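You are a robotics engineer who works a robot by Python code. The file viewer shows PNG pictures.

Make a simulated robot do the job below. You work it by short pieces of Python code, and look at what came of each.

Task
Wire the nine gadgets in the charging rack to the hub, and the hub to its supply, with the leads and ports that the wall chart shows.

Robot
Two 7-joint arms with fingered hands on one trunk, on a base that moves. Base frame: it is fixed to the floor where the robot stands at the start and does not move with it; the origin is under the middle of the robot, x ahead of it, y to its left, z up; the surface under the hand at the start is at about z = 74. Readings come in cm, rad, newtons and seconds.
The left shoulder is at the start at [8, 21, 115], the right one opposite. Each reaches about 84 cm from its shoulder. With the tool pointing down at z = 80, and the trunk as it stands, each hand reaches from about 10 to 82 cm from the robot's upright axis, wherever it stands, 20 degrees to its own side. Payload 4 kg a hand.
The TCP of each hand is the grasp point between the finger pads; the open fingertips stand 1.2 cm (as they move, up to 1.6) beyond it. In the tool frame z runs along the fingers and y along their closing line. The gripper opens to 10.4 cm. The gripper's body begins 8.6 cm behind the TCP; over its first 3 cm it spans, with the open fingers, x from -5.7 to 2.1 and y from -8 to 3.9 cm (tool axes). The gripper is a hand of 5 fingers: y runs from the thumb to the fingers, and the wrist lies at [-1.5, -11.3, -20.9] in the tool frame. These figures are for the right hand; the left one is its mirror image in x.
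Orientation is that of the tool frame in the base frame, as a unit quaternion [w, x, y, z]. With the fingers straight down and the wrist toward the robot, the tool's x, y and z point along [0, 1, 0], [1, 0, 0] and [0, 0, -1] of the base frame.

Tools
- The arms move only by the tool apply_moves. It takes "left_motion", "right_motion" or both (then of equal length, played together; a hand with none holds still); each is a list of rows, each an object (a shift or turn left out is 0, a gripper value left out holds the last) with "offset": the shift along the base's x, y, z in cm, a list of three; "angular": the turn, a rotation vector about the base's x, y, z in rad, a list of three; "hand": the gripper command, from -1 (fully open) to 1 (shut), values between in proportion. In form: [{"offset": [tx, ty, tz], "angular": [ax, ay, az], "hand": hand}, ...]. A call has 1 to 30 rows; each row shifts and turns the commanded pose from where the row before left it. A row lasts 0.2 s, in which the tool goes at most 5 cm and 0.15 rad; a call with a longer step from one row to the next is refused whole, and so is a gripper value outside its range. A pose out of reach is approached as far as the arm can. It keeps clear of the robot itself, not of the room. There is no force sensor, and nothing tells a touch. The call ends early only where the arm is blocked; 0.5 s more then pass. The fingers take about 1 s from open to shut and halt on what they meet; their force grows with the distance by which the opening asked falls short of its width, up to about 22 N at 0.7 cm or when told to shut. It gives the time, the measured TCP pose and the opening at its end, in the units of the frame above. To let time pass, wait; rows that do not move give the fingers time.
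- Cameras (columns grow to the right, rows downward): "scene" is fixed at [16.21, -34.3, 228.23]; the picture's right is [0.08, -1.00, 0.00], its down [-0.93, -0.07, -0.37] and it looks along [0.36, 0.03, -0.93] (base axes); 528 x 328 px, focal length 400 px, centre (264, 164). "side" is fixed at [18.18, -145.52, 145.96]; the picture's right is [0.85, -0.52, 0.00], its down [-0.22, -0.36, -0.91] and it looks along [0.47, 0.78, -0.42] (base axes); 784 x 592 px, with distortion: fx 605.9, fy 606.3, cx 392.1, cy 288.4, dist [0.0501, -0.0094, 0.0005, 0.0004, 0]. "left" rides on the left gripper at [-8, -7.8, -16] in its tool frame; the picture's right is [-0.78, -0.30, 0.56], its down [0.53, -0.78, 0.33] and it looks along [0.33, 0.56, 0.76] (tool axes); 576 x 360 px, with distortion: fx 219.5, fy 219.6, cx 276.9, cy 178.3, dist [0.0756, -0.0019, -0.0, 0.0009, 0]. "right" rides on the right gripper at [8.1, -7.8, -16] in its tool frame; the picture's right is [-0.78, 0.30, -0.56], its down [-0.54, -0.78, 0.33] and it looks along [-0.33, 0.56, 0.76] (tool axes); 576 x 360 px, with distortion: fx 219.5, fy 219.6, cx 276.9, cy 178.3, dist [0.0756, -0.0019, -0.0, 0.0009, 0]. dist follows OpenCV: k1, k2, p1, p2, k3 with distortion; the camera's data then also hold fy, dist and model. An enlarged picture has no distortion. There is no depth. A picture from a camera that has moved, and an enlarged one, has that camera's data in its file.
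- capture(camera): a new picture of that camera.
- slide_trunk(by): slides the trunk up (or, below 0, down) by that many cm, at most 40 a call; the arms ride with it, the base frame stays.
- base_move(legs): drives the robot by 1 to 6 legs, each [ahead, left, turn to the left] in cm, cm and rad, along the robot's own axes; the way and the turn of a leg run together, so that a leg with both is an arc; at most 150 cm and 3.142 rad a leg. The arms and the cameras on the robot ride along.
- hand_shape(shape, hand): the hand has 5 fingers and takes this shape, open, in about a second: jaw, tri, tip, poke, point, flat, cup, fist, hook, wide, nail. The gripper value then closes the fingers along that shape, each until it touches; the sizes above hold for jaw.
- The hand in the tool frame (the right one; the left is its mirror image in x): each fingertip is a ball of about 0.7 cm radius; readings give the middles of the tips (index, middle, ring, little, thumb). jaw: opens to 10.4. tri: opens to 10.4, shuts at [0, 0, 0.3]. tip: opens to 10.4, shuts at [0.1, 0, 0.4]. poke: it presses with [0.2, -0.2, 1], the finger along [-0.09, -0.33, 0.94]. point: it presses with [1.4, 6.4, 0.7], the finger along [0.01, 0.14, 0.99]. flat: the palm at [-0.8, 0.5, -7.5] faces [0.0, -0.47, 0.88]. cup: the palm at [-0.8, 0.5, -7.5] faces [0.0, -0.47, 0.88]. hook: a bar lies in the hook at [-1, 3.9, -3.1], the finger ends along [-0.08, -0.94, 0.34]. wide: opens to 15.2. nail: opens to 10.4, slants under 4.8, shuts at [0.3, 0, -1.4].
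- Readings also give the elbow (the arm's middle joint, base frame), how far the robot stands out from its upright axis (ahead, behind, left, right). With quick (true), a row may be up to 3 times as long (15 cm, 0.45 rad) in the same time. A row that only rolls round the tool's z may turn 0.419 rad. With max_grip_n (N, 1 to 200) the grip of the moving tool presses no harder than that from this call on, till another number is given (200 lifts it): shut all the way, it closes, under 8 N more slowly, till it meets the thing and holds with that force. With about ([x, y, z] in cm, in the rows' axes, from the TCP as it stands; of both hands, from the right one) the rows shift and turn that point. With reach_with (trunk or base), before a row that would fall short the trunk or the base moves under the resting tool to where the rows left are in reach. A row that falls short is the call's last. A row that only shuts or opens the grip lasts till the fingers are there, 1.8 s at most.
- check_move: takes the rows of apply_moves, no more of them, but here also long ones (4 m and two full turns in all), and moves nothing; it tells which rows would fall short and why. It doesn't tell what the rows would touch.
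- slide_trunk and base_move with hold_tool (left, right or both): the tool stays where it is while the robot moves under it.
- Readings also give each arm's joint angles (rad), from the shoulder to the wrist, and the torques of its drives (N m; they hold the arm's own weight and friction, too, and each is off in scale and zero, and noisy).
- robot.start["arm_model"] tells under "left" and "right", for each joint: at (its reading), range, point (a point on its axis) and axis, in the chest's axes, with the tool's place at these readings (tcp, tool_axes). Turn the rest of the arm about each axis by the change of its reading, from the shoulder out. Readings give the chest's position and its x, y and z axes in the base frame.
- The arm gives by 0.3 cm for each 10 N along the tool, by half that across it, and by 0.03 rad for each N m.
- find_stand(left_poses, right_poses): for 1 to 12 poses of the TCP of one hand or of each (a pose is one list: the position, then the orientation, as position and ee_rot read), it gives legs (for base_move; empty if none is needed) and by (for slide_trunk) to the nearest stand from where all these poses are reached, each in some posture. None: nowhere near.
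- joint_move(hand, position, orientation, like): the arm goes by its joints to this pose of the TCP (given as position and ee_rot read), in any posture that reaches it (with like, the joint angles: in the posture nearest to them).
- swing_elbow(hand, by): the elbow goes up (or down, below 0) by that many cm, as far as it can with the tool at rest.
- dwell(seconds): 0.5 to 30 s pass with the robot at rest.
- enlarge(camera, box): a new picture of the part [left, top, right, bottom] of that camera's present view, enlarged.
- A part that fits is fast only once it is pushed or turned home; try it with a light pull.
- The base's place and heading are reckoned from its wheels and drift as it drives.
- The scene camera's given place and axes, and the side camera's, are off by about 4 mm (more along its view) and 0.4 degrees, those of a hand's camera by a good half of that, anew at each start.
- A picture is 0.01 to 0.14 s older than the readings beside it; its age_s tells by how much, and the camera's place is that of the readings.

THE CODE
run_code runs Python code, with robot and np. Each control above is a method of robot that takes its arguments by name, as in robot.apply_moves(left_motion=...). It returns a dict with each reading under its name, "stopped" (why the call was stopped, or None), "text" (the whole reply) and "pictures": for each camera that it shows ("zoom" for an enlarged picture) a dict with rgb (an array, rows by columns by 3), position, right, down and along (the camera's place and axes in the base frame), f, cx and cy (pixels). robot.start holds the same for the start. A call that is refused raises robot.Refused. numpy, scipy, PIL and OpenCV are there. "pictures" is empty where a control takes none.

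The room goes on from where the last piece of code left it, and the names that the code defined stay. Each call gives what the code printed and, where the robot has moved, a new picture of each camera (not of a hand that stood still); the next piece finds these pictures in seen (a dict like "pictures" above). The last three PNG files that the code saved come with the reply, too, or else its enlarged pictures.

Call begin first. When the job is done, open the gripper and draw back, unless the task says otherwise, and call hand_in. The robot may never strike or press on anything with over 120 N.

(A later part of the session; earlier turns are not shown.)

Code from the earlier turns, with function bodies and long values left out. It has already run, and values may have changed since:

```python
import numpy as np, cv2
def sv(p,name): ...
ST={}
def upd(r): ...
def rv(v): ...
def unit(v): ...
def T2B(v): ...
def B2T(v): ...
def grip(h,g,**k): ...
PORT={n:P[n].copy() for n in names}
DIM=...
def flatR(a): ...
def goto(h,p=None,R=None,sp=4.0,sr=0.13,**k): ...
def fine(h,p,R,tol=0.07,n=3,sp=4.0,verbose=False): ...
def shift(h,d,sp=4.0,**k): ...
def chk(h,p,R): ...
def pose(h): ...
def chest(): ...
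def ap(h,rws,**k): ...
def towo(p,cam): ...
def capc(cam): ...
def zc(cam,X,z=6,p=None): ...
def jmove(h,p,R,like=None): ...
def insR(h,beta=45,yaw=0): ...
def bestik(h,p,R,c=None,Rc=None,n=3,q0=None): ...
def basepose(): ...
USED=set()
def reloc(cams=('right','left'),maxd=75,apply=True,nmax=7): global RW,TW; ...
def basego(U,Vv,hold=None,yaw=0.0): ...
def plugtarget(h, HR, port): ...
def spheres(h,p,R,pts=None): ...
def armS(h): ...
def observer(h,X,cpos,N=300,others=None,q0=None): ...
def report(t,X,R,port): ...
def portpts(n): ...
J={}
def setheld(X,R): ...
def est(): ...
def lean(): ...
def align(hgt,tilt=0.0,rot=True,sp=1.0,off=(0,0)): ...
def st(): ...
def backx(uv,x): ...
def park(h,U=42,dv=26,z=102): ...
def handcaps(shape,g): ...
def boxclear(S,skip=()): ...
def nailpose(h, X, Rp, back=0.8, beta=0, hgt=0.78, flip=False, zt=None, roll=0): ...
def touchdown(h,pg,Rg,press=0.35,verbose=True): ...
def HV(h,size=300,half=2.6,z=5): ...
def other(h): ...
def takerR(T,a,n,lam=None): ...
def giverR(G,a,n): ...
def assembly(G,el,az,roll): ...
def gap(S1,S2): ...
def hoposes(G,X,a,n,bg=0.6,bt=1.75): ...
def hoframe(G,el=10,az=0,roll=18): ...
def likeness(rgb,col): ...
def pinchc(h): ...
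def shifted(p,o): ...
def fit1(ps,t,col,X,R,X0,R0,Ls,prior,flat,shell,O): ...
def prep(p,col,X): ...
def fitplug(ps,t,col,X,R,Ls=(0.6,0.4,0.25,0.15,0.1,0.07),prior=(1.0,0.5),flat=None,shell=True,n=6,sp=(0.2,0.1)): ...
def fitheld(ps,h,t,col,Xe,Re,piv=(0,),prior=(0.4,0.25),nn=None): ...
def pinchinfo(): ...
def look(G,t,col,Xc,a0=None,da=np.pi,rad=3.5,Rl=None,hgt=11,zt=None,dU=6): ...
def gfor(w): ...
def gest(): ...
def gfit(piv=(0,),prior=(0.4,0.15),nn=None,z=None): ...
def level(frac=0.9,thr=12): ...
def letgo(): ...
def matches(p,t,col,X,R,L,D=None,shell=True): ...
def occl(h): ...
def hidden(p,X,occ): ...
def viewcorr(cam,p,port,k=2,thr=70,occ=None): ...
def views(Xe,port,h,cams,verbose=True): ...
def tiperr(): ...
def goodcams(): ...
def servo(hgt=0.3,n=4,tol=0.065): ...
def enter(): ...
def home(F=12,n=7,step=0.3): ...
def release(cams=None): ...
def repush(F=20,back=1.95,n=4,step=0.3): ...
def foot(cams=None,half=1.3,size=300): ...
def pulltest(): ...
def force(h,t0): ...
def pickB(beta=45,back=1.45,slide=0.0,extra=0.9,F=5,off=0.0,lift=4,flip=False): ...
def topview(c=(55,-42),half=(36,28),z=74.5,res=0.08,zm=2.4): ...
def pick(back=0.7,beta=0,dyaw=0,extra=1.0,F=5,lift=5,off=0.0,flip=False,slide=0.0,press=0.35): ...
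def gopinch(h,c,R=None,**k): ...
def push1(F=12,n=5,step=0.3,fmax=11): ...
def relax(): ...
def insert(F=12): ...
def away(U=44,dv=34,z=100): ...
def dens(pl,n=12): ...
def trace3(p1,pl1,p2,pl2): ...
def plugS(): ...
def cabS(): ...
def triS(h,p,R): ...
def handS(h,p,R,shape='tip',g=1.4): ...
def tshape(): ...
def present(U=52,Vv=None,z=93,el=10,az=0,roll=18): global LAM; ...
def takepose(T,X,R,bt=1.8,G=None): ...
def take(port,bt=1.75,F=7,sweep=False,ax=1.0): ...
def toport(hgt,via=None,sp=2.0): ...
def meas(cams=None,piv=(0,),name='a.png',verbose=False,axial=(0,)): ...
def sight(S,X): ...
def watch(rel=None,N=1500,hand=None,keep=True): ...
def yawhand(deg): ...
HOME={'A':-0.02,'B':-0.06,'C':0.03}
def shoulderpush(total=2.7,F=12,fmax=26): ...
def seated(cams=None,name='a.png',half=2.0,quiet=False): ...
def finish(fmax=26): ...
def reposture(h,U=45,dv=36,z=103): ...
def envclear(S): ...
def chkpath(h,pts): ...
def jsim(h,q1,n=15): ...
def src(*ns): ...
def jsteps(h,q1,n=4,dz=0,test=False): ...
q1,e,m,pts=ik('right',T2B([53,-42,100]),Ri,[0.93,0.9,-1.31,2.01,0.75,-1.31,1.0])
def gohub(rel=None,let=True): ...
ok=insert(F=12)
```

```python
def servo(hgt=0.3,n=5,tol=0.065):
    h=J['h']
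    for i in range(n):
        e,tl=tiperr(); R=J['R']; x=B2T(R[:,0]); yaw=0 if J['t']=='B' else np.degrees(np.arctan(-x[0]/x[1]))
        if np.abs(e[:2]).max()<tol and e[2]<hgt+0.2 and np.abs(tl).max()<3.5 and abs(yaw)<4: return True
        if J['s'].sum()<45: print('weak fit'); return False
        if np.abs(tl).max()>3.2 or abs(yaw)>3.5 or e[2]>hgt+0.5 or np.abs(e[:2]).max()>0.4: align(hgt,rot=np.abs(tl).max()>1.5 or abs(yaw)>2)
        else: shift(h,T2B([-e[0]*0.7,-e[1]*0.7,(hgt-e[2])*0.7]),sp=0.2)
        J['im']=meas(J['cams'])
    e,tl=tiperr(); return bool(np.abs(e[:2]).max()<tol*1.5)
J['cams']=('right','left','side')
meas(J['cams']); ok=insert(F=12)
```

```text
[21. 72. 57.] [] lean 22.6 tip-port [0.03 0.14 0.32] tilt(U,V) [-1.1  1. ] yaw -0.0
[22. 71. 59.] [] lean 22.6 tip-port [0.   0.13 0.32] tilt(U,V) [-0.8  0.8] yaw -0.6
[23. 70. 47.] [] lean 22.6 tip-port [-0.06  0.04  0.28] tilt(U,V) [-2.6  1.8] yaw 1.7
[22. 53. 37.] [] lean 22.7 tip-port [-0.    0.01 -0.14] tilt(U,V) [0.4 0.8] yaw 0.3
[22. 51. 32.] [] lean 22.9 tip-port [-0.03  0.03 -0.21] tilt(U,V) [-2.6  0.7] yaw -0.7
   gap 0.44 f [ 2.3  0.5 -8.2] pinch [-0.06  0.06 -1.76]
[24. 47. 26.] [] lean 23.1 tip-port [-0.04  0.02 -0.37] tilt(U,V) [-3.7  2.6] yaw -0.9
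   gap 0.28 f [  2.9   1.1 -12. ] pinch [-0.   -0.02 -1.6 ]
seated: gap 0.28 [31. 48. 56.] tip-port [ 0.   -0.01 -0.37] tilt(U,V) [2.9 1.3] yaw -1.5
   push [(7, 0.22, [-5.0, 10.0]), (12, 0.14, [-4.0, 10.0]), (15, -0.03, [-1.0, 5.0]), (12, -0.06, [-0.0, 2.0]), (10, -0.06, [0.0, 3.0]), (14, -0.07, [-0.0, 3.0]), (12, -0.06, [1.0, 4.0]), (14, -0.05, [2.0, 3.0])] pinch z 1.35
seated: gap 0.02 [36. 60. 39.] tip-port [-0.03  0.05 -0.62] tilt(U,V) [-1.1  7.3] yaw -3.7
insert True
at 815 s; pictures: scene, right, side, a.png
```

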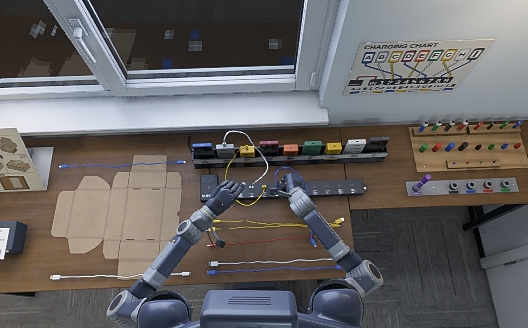

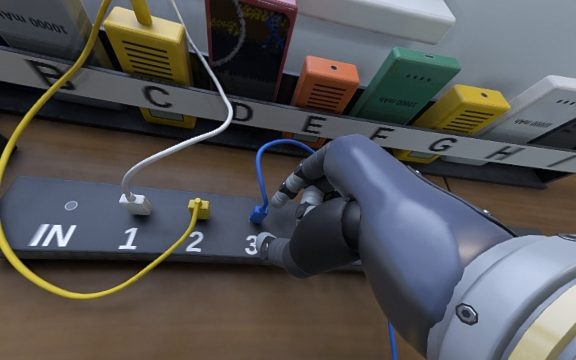

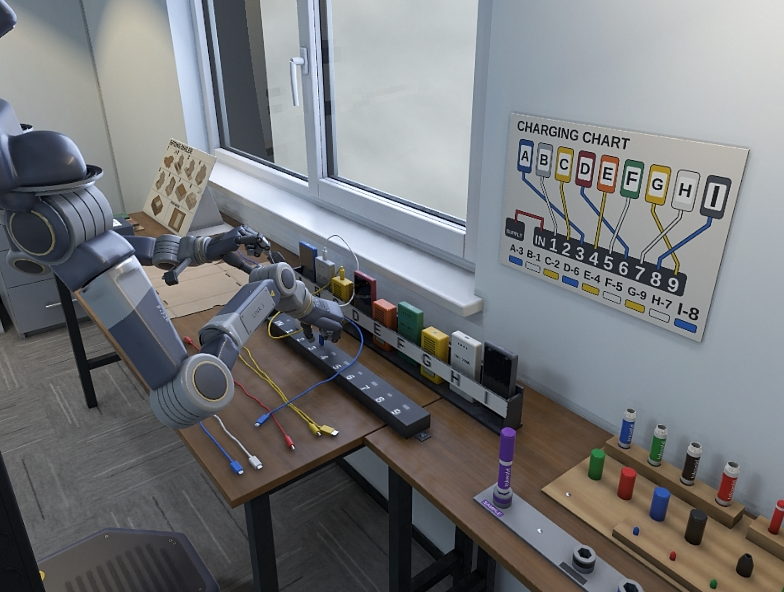

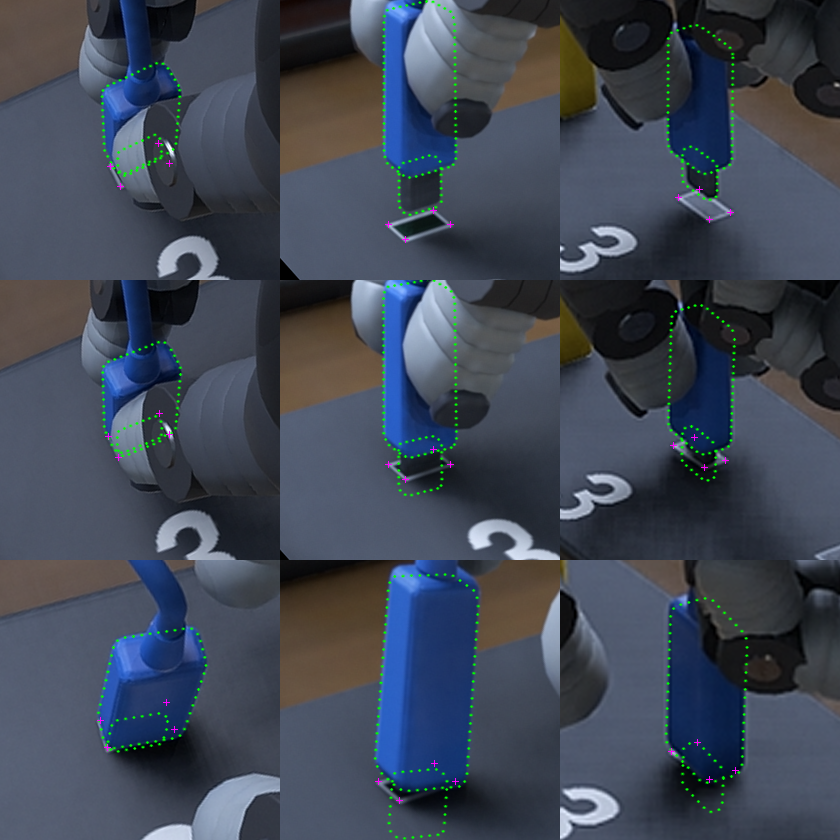

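```python
shift('right',T2B([-1.5,-1.2,2]),sp=1); shift('right',T2B([-4,-1,3]),sp=2)
a=seated(name=None); b=foot(('left','side'),half=1.2,size=420); sv(np.vstack([a,b]),'a.png')
```

```text
seated: gap 0.01 [36. 62. 52.] tip-port [-0.02  0.02 -0.63] tilt(U,V) [-0.4  6.6] yaw -3.9
at 817 s; pictures: scene, right, side, a.png
```

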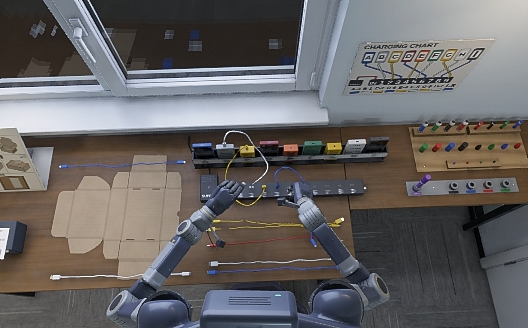

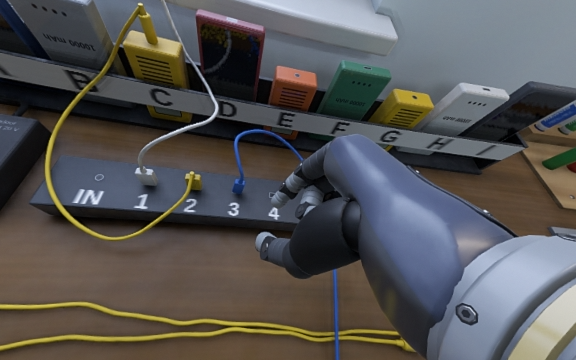

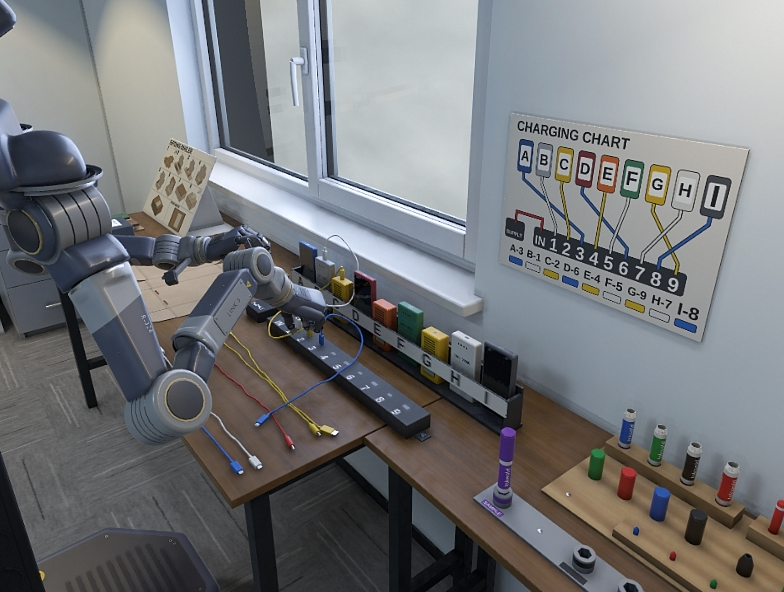

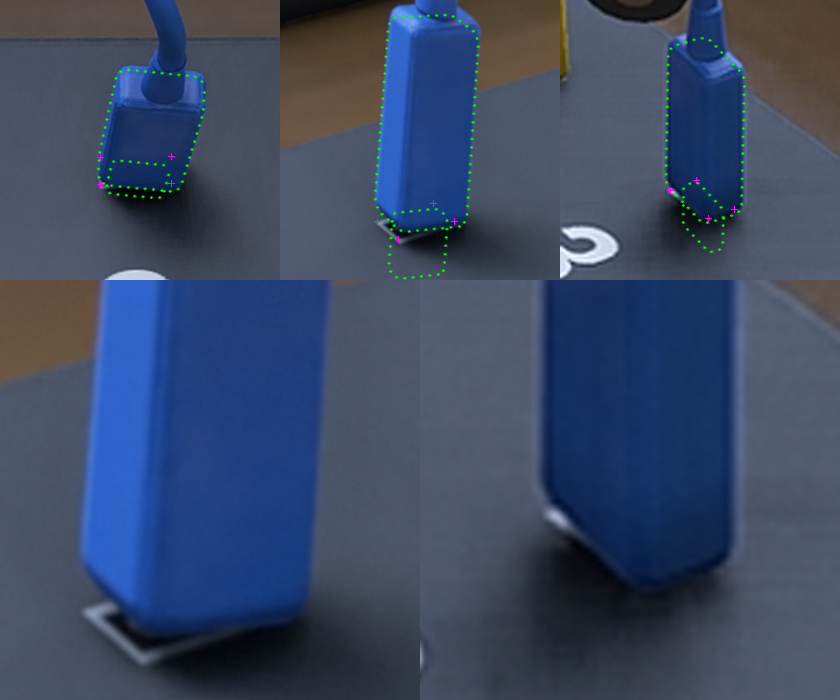

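```python
J0=dict(J); ims=[]
for port,t,col in(('B','C','white'),('1','A','white'),('2','A','yellow')):
    J.update(port=port,t=t,col=col); ims.append(seated(('right','left','side'),name=None))
J.clear(); J.update(J0); sv(np.vstack(ims),'a.png')
print(HOME)
```

```text
seated: gap 0.13 [ 0. 43. 35.] tip-port [ 0.    0.12 -0.52] tilt(U,V) [-3.9  0.5] yaw -5.2
seated: gap -0.08 [44. 58. 26.] tip-port [ 0.03 -0.01 -0.98] tilt(U,V) [0.9 1.2] yaw 0.7
seated: gap -0.08 [63. 63. 27.] tip-port [-0.02  0.01 -0.98] tilt(U,V) [-0.5  0.2] yaw -0.5
{'A': -0.02, 'B': -0.06, 'C': 0.03}
at 817 s; pictures: a.png
```

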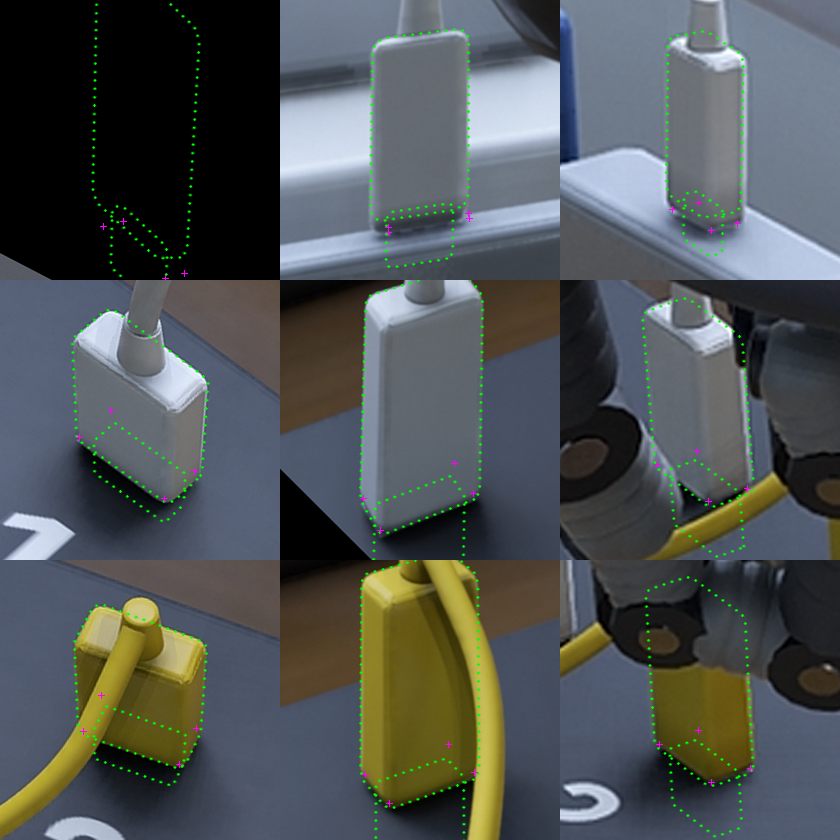

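```python
shift('right',T2B([4,1,-3]),sp=2); shift('right',T2B([1.5,1.2,-2]),sp=1)
seated(name=None); h='right'
X,R=J['X'],J['R']; p1,R1=pose(h)
fine(h,p1+(X-1.7*R[:,2]-pinchc(h)),R1,n=1,sp=1); grip(h,1.0,max_grip_n=3); upd(robot.dwell(seconds=0.5)); a=seated(name=None); t0=np.array(ST[h+'_joint torques'])
shift(h,[0,0,0.25],sp=0.12); print(force(h,t0)); b=seated(name=None)
sv(np.vstack([a,b]),'a.png')
```

```text
seated: gap 0.02 [34. 62. 41.] tip-port [-0.03  0.04 -0.62] tilt(U,V) [-0.8  7.2] yaw -3.9
seated: gap -0.01 [22. 41. 25.] tip-port [ 0.01  0.02 -0.65] tilt(U,V) [1.3 5.4] yaw -3.6
[-0.4  0.7  4.4]
seated: gap -0.0 [24. 42. 25.] tip-port [ 0.02  0.03 -0.65] tilt(U,V) [1.4 5.2] yaw -3.8
at 823 s; pictures: scene, right, side, a.png
```

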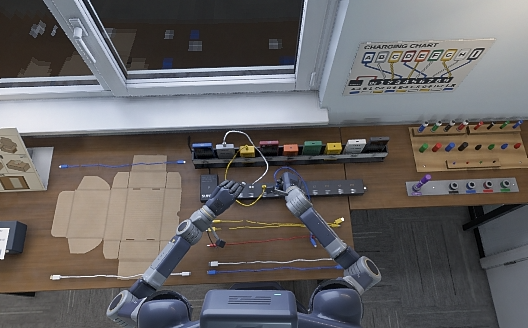

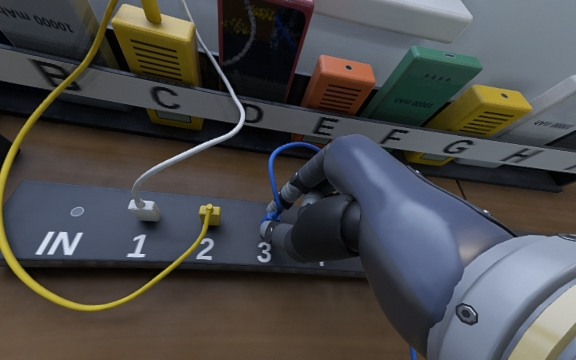

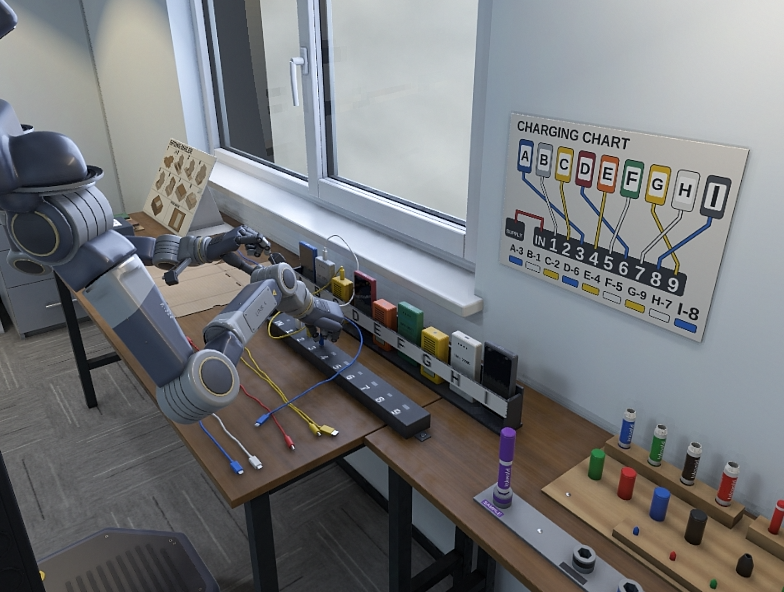

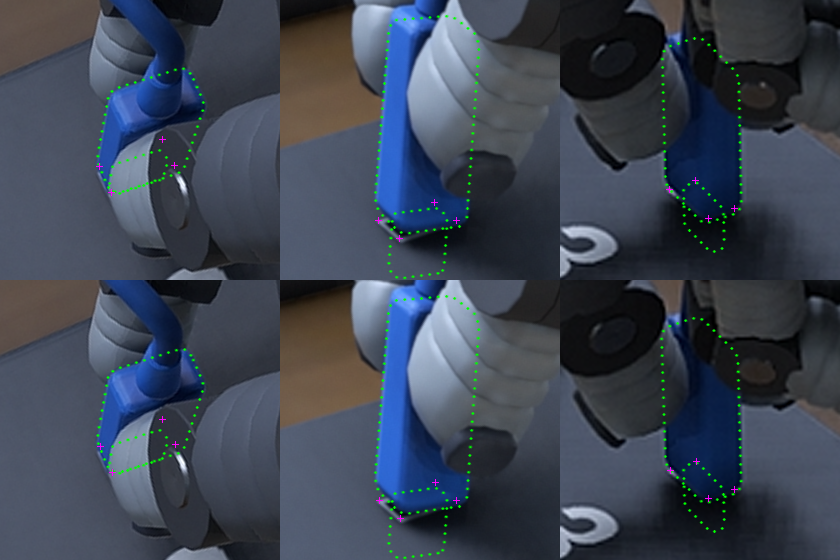

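```python
grip(h,0.6); X,R=J['X'],J['R']; p1,R1=pose(h)
fine(h,p1+(X-2.05*R[:,2]-pinchc(h)),R1,n=1,sp=1); t0=np.array(ST[h+'_joint torques']); grip(h,1.0,max_grip_n=7); grip(h,1.0,max_grip_n=18)
seated(name=None); ims=[]
for i in range(4):
    tl=np.degrees(B2T(J['R'][:,2])[:2]); cor=np.clip(np.radians(tl)*2.0,-0.2,0.2)*(np.abs(tl)>1.5)
    shift(h,T2B([cor[0],cor[1],-0.25]),sp=0.13); f=force(h,t0); ims.append(seated(name=None)); print('  ',f,(pinchc(h)-J['X'])@J['R'])
    if -f[2]>22: break
shift(h,[0,0,0.5]); grip(h,0.58); ims.append(seated(name=None)); sv(np.vstack(ims[-2:]),'a.png')
```

```text
seated: gap 0.01 [21. 46. 33.] tip-port [-0.01  0.03 -0.64] tilt(U,V) [0.6 5.1] yaw -4.5
seated: gap 0.0 [19. 47. 30.] tip-port [-0.01  0.06 -0.65] tilt(U,V) [1.6 4.5] yaw -4.9
   [-1.9  0.9 -3.5] [ 0.04  0.1  -2.14]
seated: gap -0.02 [ 9. 44. 35.] tip-port [ 0.03 -0.   -0.67] tilt(U,V) [2.4 0.7] yaw -3.6
   [-3.  -0.  -5.6] [ 0.07  0.2  -2.24]
seated: gap -0.1 [15. 37. 31.] tip-port [ 0.04 -0.01 -0.75] tilt(U,V) [ 2.2 -1.4] yaw -3.2
   [ 0.4  0.2 -8.9] [-0.03  0.11 -2.1 ]
seated: gap -0.07 [16. 40. 28.] tip-port [-0.04  0.05 -0.72] tilt(U,V) [-2.9  1.5] yaw -5.1
   [  2.3   0.7 -14.9] [ 0.01  0.17 -1.92]
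seated: gap -0.07 [25. 37. 42.] tip-port [ 0.01  0.   -0.72] tilt(U,V) [ 0.3 -0.6] yaw -3.5
at 834 s; pictures: scene, right, side, a.png
```

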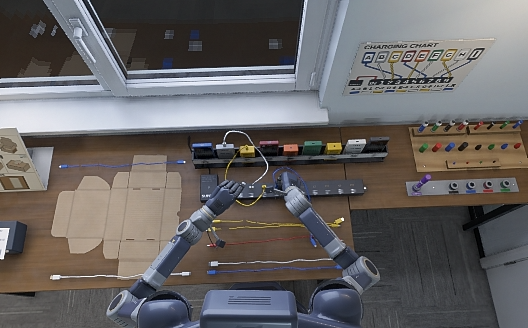

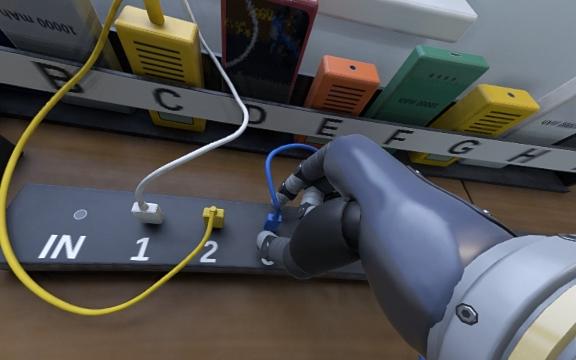

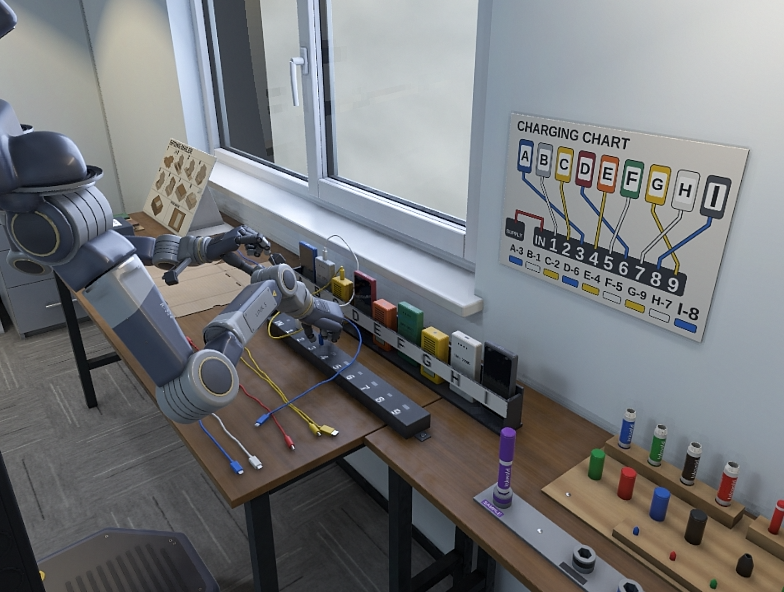

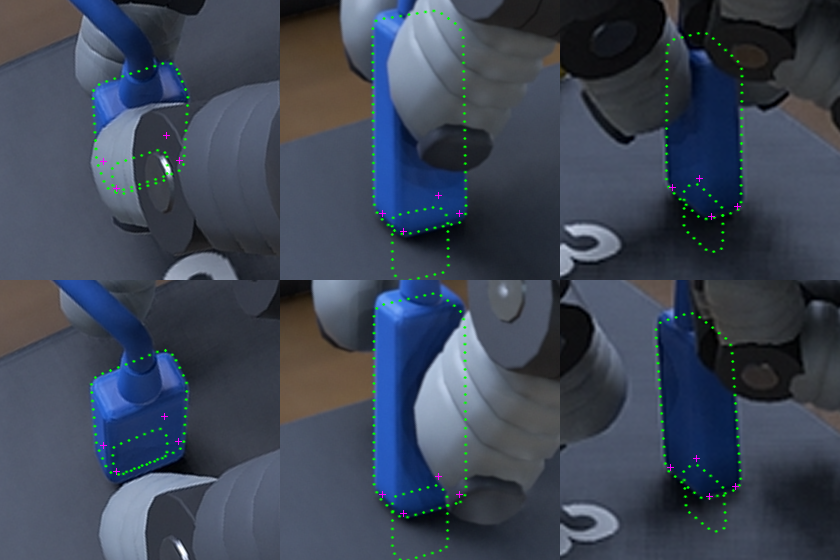

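```python
HOME['C']=-0.03
def seatfix(F=18,back=2.05,n=5,fmax=22):
    h=J['h']; X,R=J['X'],J['R']; p1,R1=pose(h)
    fine(h,p1+(X-back*R[:,2]-pinchc(h))-(R1@[0,0.1,0] if J['t']=='B' else 0),R1,n=1,sp=1); t0=np.array(ST[h+'_joint torques']); grip(h,1.0,max_grip_n=7); grip(h,1.0,max_grip_n=F)
    seated(name=None,quiet=True); log=[]
    for i in range(n):
        tl=np.degrees(B2T(J['R'][:,2])[:2]); cor=np.clip(np.radians(tl)*1.8,-0.2,0.2)*(np.abs(tl)>1.5)
        shift(h,T2B([cor[0],cor[1],-0.25]),sp=0.13); f=force(h,t0); seated(name=None,quiet=True); g=J['X'][2]-PORT[J['port']][2]; tl=np.degrees(B2T(J['R'][:,2])[:2]); log.append((round(-f[2]),round(float(g),2),tl.round().tolist()))
        if -f[2]>fmax or (-f[2]>14 and g<homethr() and np.abs(tl).max()<3): break
    print('   fix',log); shift(h,[0,0,float(np.clip(-f[2]*0.03,0.1,0.7))]); grip(h,0.58); return seated(name=None)
def homethr(): return HOME[J['t']]+(0.13 if J['col']=='white' and J['t']=='C' else 0)
def shoulderpush(total=2.7,F=12,fmax=26):
    h=J['h']; X,R=J['X'],J['R']; p1,R1=pose(h); c=PORT[J['port']]+[0,0,X[2]-PORT[J['port']][2]+DIM[J['t']]['l']+0.65]
    o=viewcorr(h,capc(h),J['port'],occ=None); e=np.mean([x[1] for x in o],0) if o else np.zeros(3); e[2]=0
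    c[:2]=0.75*c[:2]+0.25*(X-3*R[:,2])[:2]; c=c-e; thr=homethr()
    fine(h,p1+(c-pinchc(h))-R1@([0.05*(1 if h=='right' else -1),-0.05,0] if J['t']!='B' else [0,0.1,0]),R1,n=2,sp=1); t0=np.array(ST[h+'_joint torques']); grip(h,1.0,max_grip_n=7); grip(h,1.0,max_grip_n=F); d=0; log=[]; cor=np.zeros(2)
    cams=tuple(c for c in J['cams'] if c!=h); cams=cams if len(cams)>1 else J['cams']; nh=0
    while d<total:
        stp=0.6 if d==0 else 0.3
        shift(h,T2B([cor[0],cor[1],-stp]),sp=0.17); d+=stp; f=force(h,t0); seated(cams,name=None,quiet=True)
        g=J['X'][2]-PORT[J['port']][2]; tl=np.degrees(B2T(J['R'][:,2])[:2]); cor=np.clip(np.radians(tl)*3*0.6,-0.15,0.15)*(np.abs(tl)>1.5); log.append((round(-f[2]),round(float(g),2),tl.round().tolist()))
        nh=nh+1 if g<thr else 0
        if -f[2]>fmax or pinchc(h)[2]-PORT[J['port']][2]<1.4 or (g<thr and np.abs(tl).max()<3.5 and (-f[2]>15 or nh>2)): break
    print('   push',log,'pinch z',round(pinchc(h)[2]-PORT[J['port']][2],2)); J['f']=f
    return d
def finish(fmax=26):
    h=J['h']; relax(); grip(h,0.58 if J['t']!='B' else 0.55); shift(h,[0,0,0.8]); seated(name=None)
    d=shoulderpush(fmax=fmax,F=12 if J['t']!='C' else 15); shift(h,[0,0,float(np.clip(-J['f'][2]*0.03,0.1,0.8))]); grip(h,0.55); im=seated(name=None)
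    g=J['X'][2]-PORT[J['port']][2]; tl=np.degrees(B2T(J['R'][:,2])[:2])
    if J['t']!='B' and J['s'].sum()>60 and np.abs(tl).max()<12 and (g>homethr()+0.04 or np.abs(tl).max()>4.5): im=seatfix()
    m=1 if h=='right' else -1; side=-pose(h)[1][:,0]*m; side[2]=0
    shift(h,unit(side)*2.0+[0,0,1.2] if 'out' not in J else T2B(J['out']),sp=1); return seated(name=None)
shift('right',T2B([-0.3,-2,1.2]),sp=1); shift('right',T2B([-1.5,-1.2,2]),sp=1); shift('right',T2B([-4,-1,3]),sp=2); a=seated(name=None); USED.add('3')
shift('right',T2B([-4,-6,12]),sp=3); sv(a,'a.png'); sv(topview(),'b.png')
```

```text
seated: gap 0.06 [34. 61. 48.] tip-port [-0.02  0.   -0.59] tilt(U,V) [-0.7 -0.1] yaw -3.9
at 838 s; pictures: scene, right, side, a.png, b.png
```

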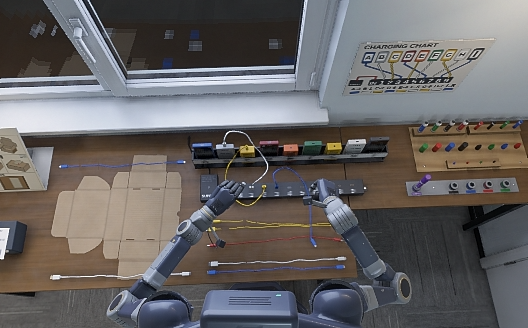

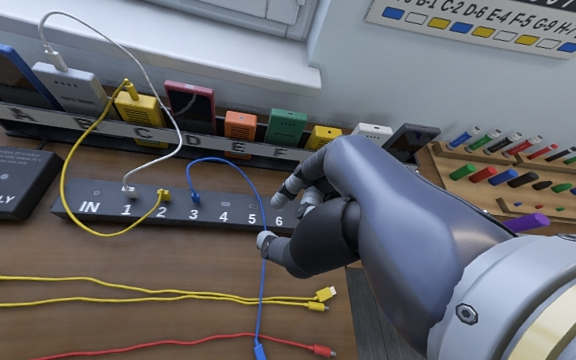

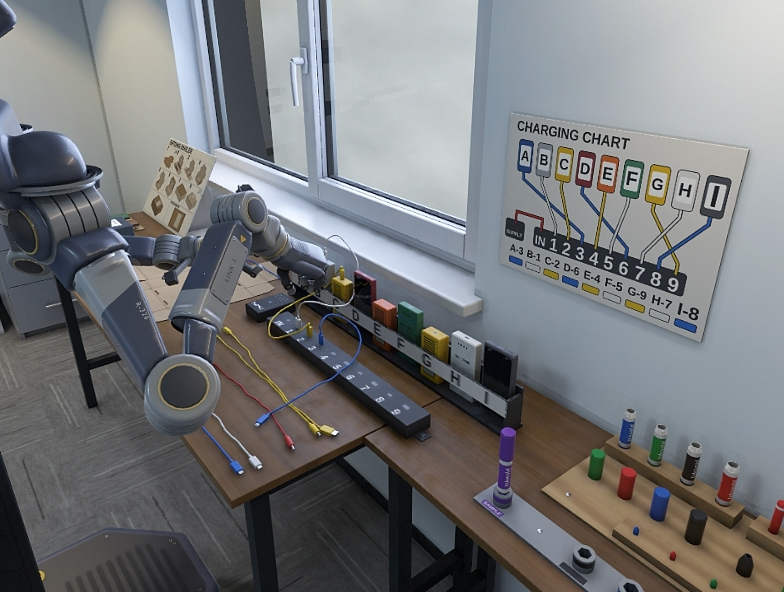

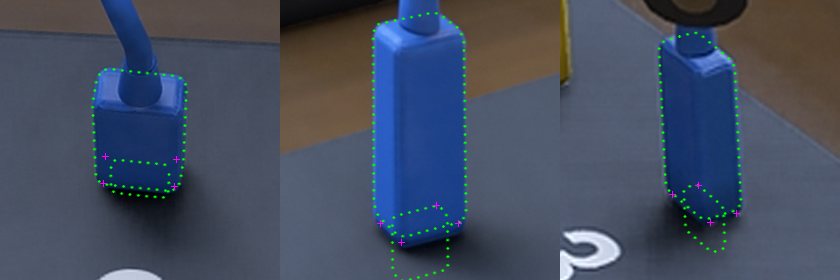

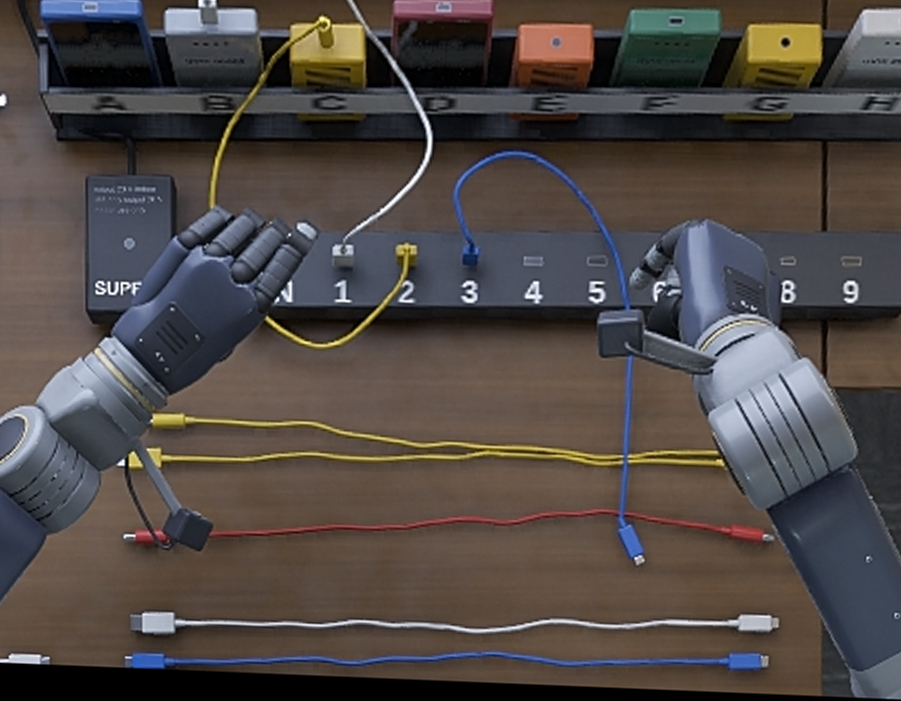

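```python
for l in(2.45,2.52,2.58,2.64):
    DIM['C']['l']=l; print(l,end=' '); seated(('left','side','right'),name=None)
DIM['C']['l']=2.45
X=T2B([38.6,-57,74.4]); a=T2B([-0.9,-0.44,0])
for dy in(0,15,25):
    pg,Rg=nailpose('right',X,rv([0,0,np.radians(dy)])@flatR(a),back=0.7); sc,q,pts=bestik('right',pg,Rg,q0=ST['right_joint angles']); print(dy,round(sc,2),q.round(2),B2T(pts[3]),chk('right',pg+[0,0,6],Rg))
```

```text
2.45 seated: gap 0.06 [61. 49. 33.] tip-port [-0.    0.01 -0.59] tilt(U,V) [-0.3 -0.2] yaw -3.8
2.52 seated: gap 0.06 [60. 50. 33.] tip-port [-0.    0.01 -0.59] tilt(U,V) [-0.2 -0.2] yaw -3.9
2.58 seated: gap 0.06 [61. 50. 33.] tip-port [ 0.    0.01 -0.59] tilt(U,V) [-0.1 -0.2] yaw -3.8
2.64 seated: gap 0.07 [61. 51. 33.] tip-port [ 0.    0.01 -0.58] tilt(U,V) [-0.2 -0.2] yaw -3.8
0 0.21 [ 1.31  0.68 -2.27  1.9  -0.04 -1.8   2.12] [ 18.3  -73.55  96.47] every row is in reach
15 0.17 [ 1.31  0.83 -2.4   1.97 -0.04 -1.63  2.06] [ 19.4  -76.57  99.76] every row is in reach
25 0.1 [ 1.33  0.91 -2.47  2.   -0.07 -1.5   1.99] [ 19.45 -78.14 101.77] every row is in reach
at 838 s; pictures: scene, side, 2646_zoom.png, 2647_zoom.png, 2648_zoom.png
```

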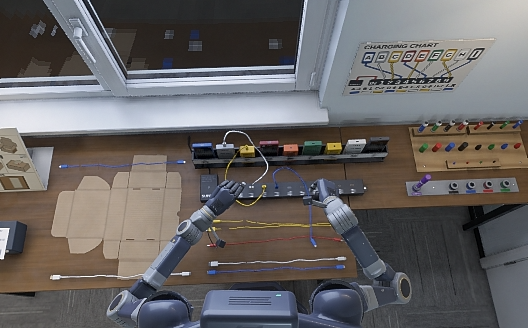

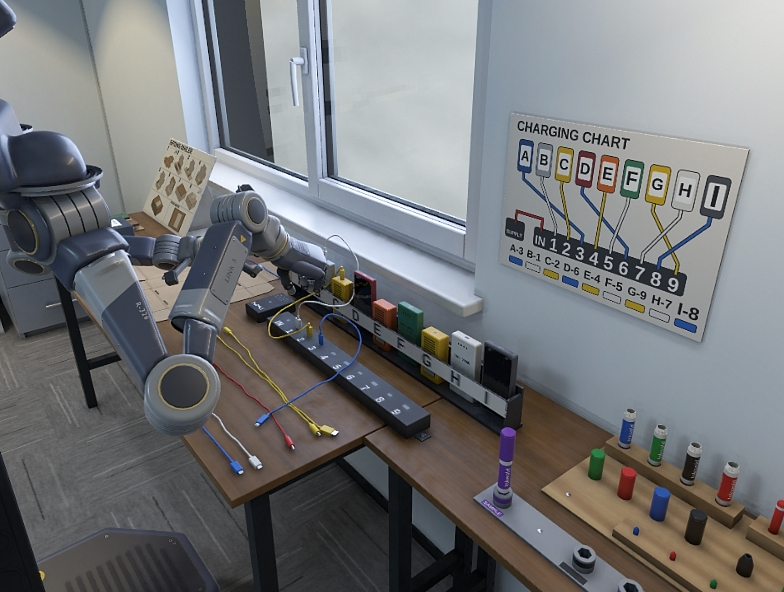

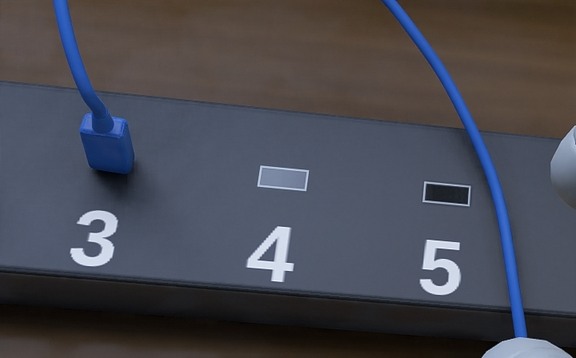

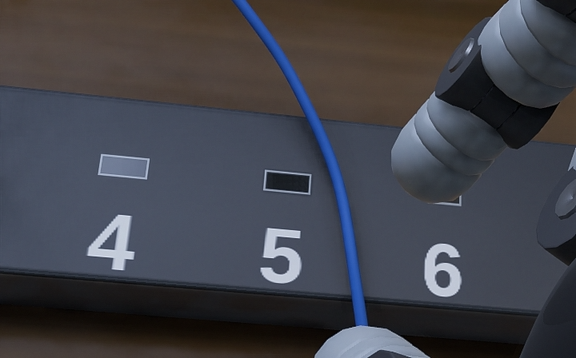

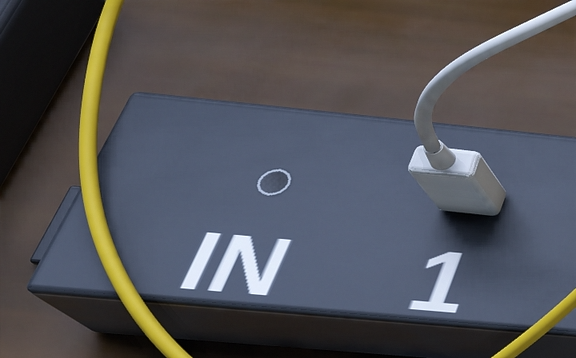

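```python
shift('left',T2B([-6,4,8]),sp=3); park('left',U=46,dv=30,z=102); print(ST['left_joint angles'])
upd(robot.hand_shape(shape='nail',hand='right'))
im=look('right','C','blue',T2B([39.5,-56.6,74.4]),a0=T2B([-0.9,-0.44,0]),da=0.6,rad=2.5); sv(im,'a.png'); print(ST['right_joint angles'])
```

```text
[1.569, 1.824, -1.51, 2.201, 1.384, -0.96, 0.763]
lying [ 38.52 -57.08  74.43] [-0.91 -0.42 -0.  ] [103.]
coarse 1.19
[1.857, 0.871, -1.855, 2.115, 0.618, -1.107, 0.361]
at 849 s; pictures: scene, right, left, side, a.png
```

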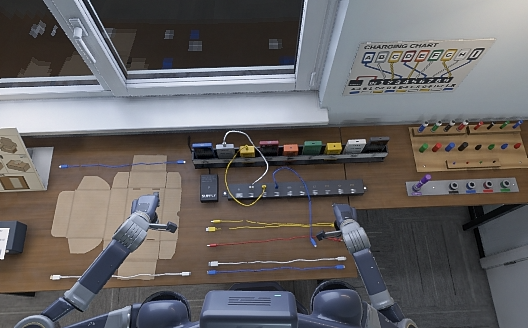

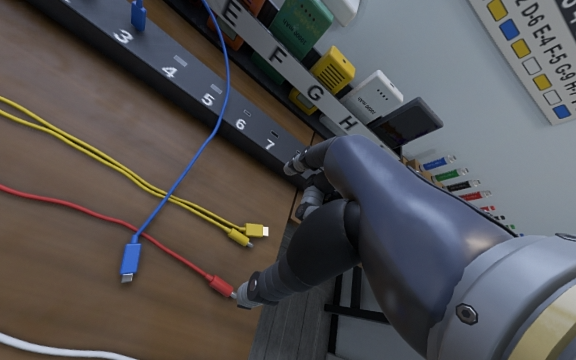

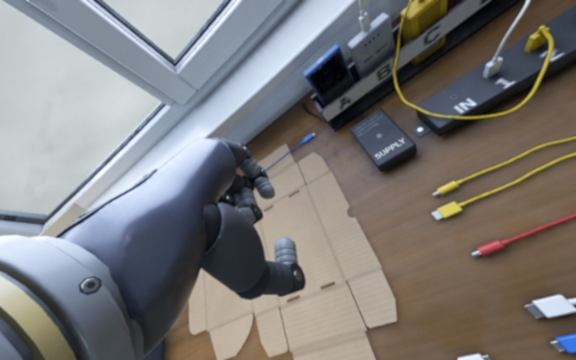

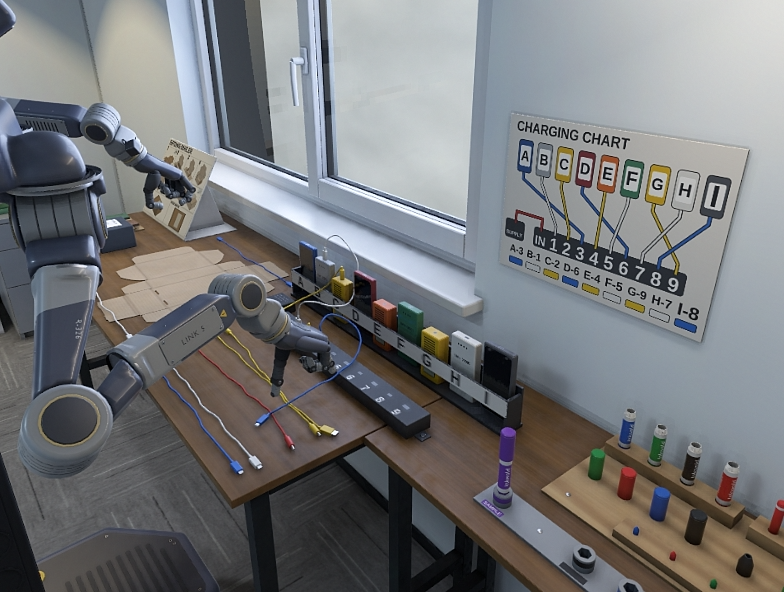

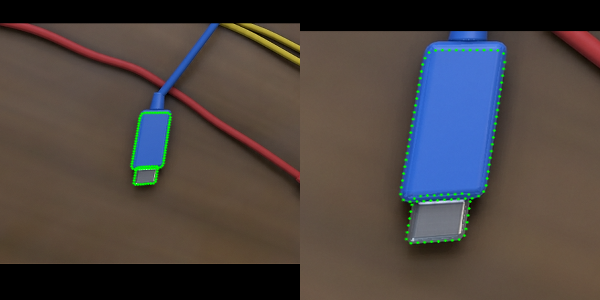

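```python
DIM['C']['l']=2.58
im=pick(back=0.7); 
if im is not None: sv(im,'a.png')
print(ST['right_joint angles'],B2T(ST['right_elbow']))
```

```text
clear {'hub': 15.78, 'rack': 27.75, 'E': 28.31, 'D': 29.54}
corr [0.01 0.26 0.  ] [65.]
down [ 0.22 -0.16 -0.1 ] [0.73, 0.84] [-1.81, 2.08, 1.81, 3.35, -0.6, -0.06, 0.11]
opening 0.85 [0.35, 1.1, -1.44] [0.28, -1.27, -1.58]
[1.506, 0.494, -2.208, 2.037, -0.237, -1.932, 1.817] [ 13.71 -69.43  93.21]
at 863 s; pictures: scene, right, side, a.png
```

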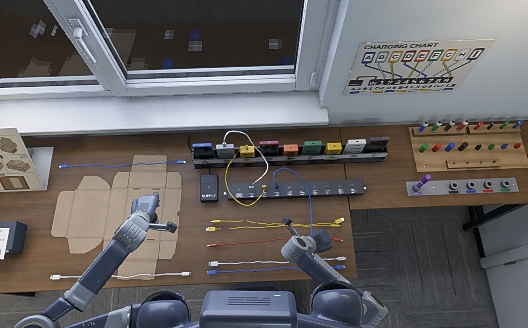

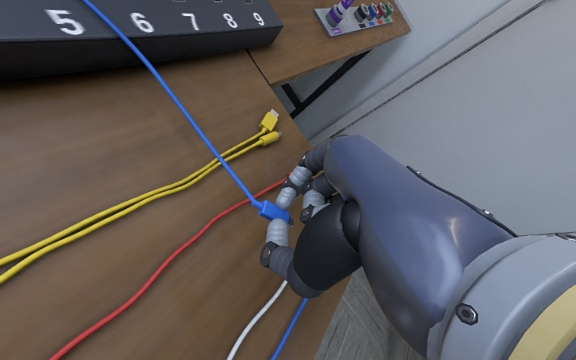

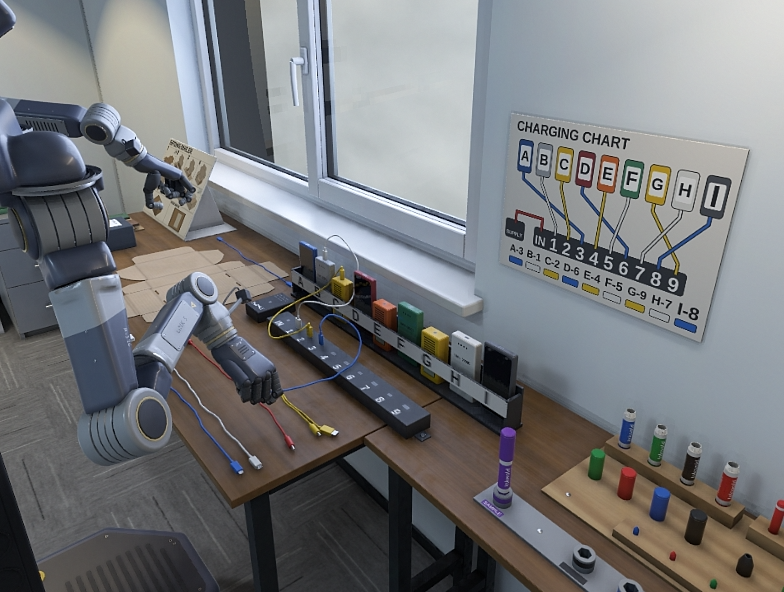

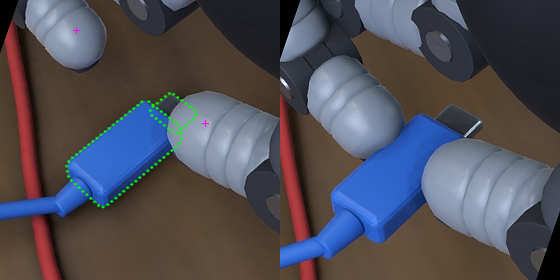

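```python
reposture('left')
p0,R0=pose('right'); goto('right',p0+T2B([5,3,4]),rv([0,0,0.45])@R0,sp=1.5,sr=0.08); print(ST['right_joint angles'])
im=present(U=52.5)
if im is not None: sv(im,'a.png')
print(ST['right_joint angles'],ST['left_joint angles'])
```

```text
[1.504, 1.094, -1.004, 2.11, 1.152, -1.658, 0.286] [ 13.54  14.13 104.32]
[1.302, 0.571, -1.981, 2.105, -0.129, -1.78, 1.436]
open 0.72 [ 30.07 -64.51  95.8 ] [12.3  -6.33 89.19]
gfit [51. 21.] [ 52.59 -33.63  92.84] axis [-0.   -0.99 -0.12] pinch at [-0.04  0.27 -0.52] off [-0.12 -0.27]
[0.478, 0.691, -1.499, 1.991, -0.145, -1.51, 1.288] [1.508, 0.216, -1.079, 2.094, 1.108, -1.676, 1.813]
at 878 s; pictures: scene, right, left, side, a.png
```

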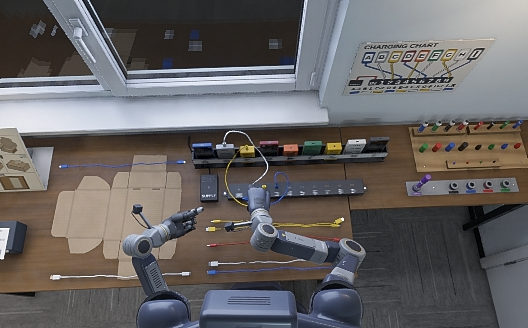

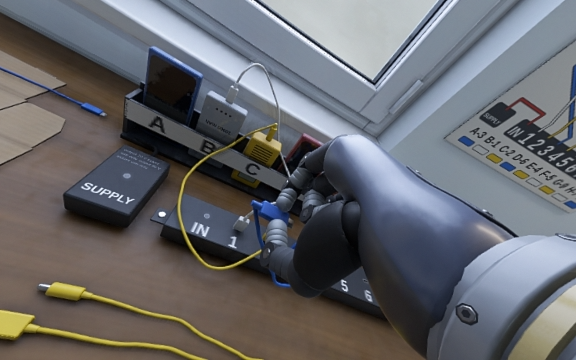

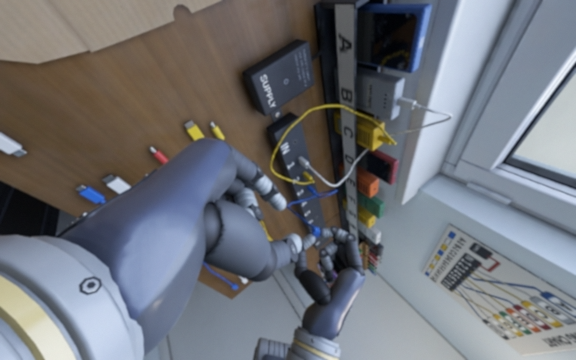

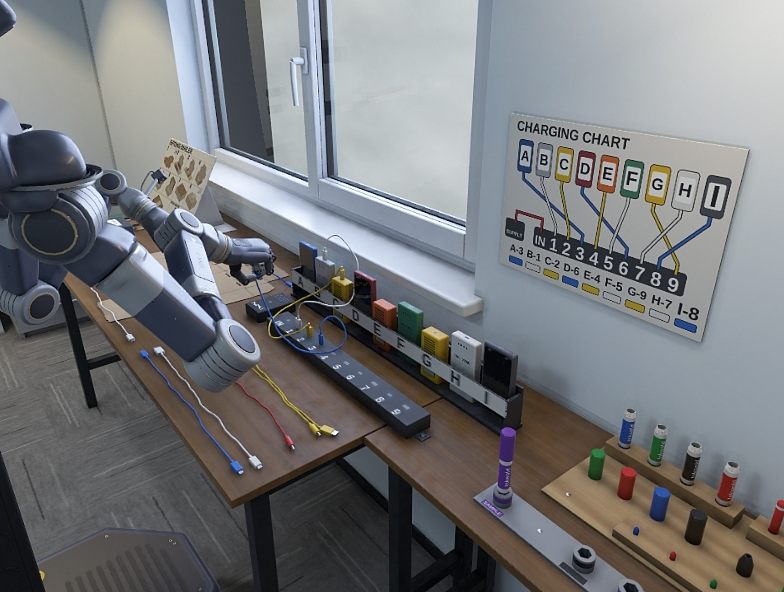

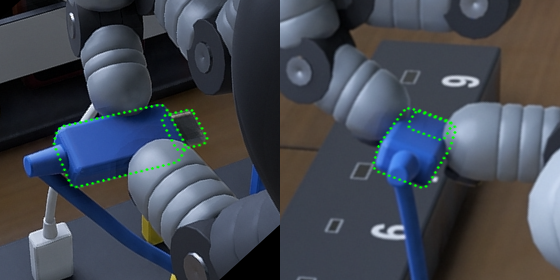

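```python
upd(robot.swing_elbow(hand='left',by=5)); print(ST['left_joint angles'],B2T(ST['left_elbow']))
im=take('A',bt=1.85,sweep=True)
if im is not None: sv(im,'a.png')
print(ST['left_joint angles'])
```

```text
[1.756, 0.613, -1.548, 2.094, 1.333, -1.297, 1.957] [ 8.4   4.17 94.42]
gap 0.52 0.82 every row is in reach
gfit [43. 24.] [ 52.78 -33.57  92.85] axis [ 0.05 -0.98 -0.18] pinch at [-0.21  0.29 -0.49] off [-0.16 -0.47]
T 0.01 [[-0.06, 0.72, 0.5], [0.83, -0.39, -5.73]] [0.03, -1.07, 0.33]
[1.182, 0.536, -1.663, 2.0, 0.735, -0.972, 2.492]
at 888 s; pictures: scene, left, side, a.png
```

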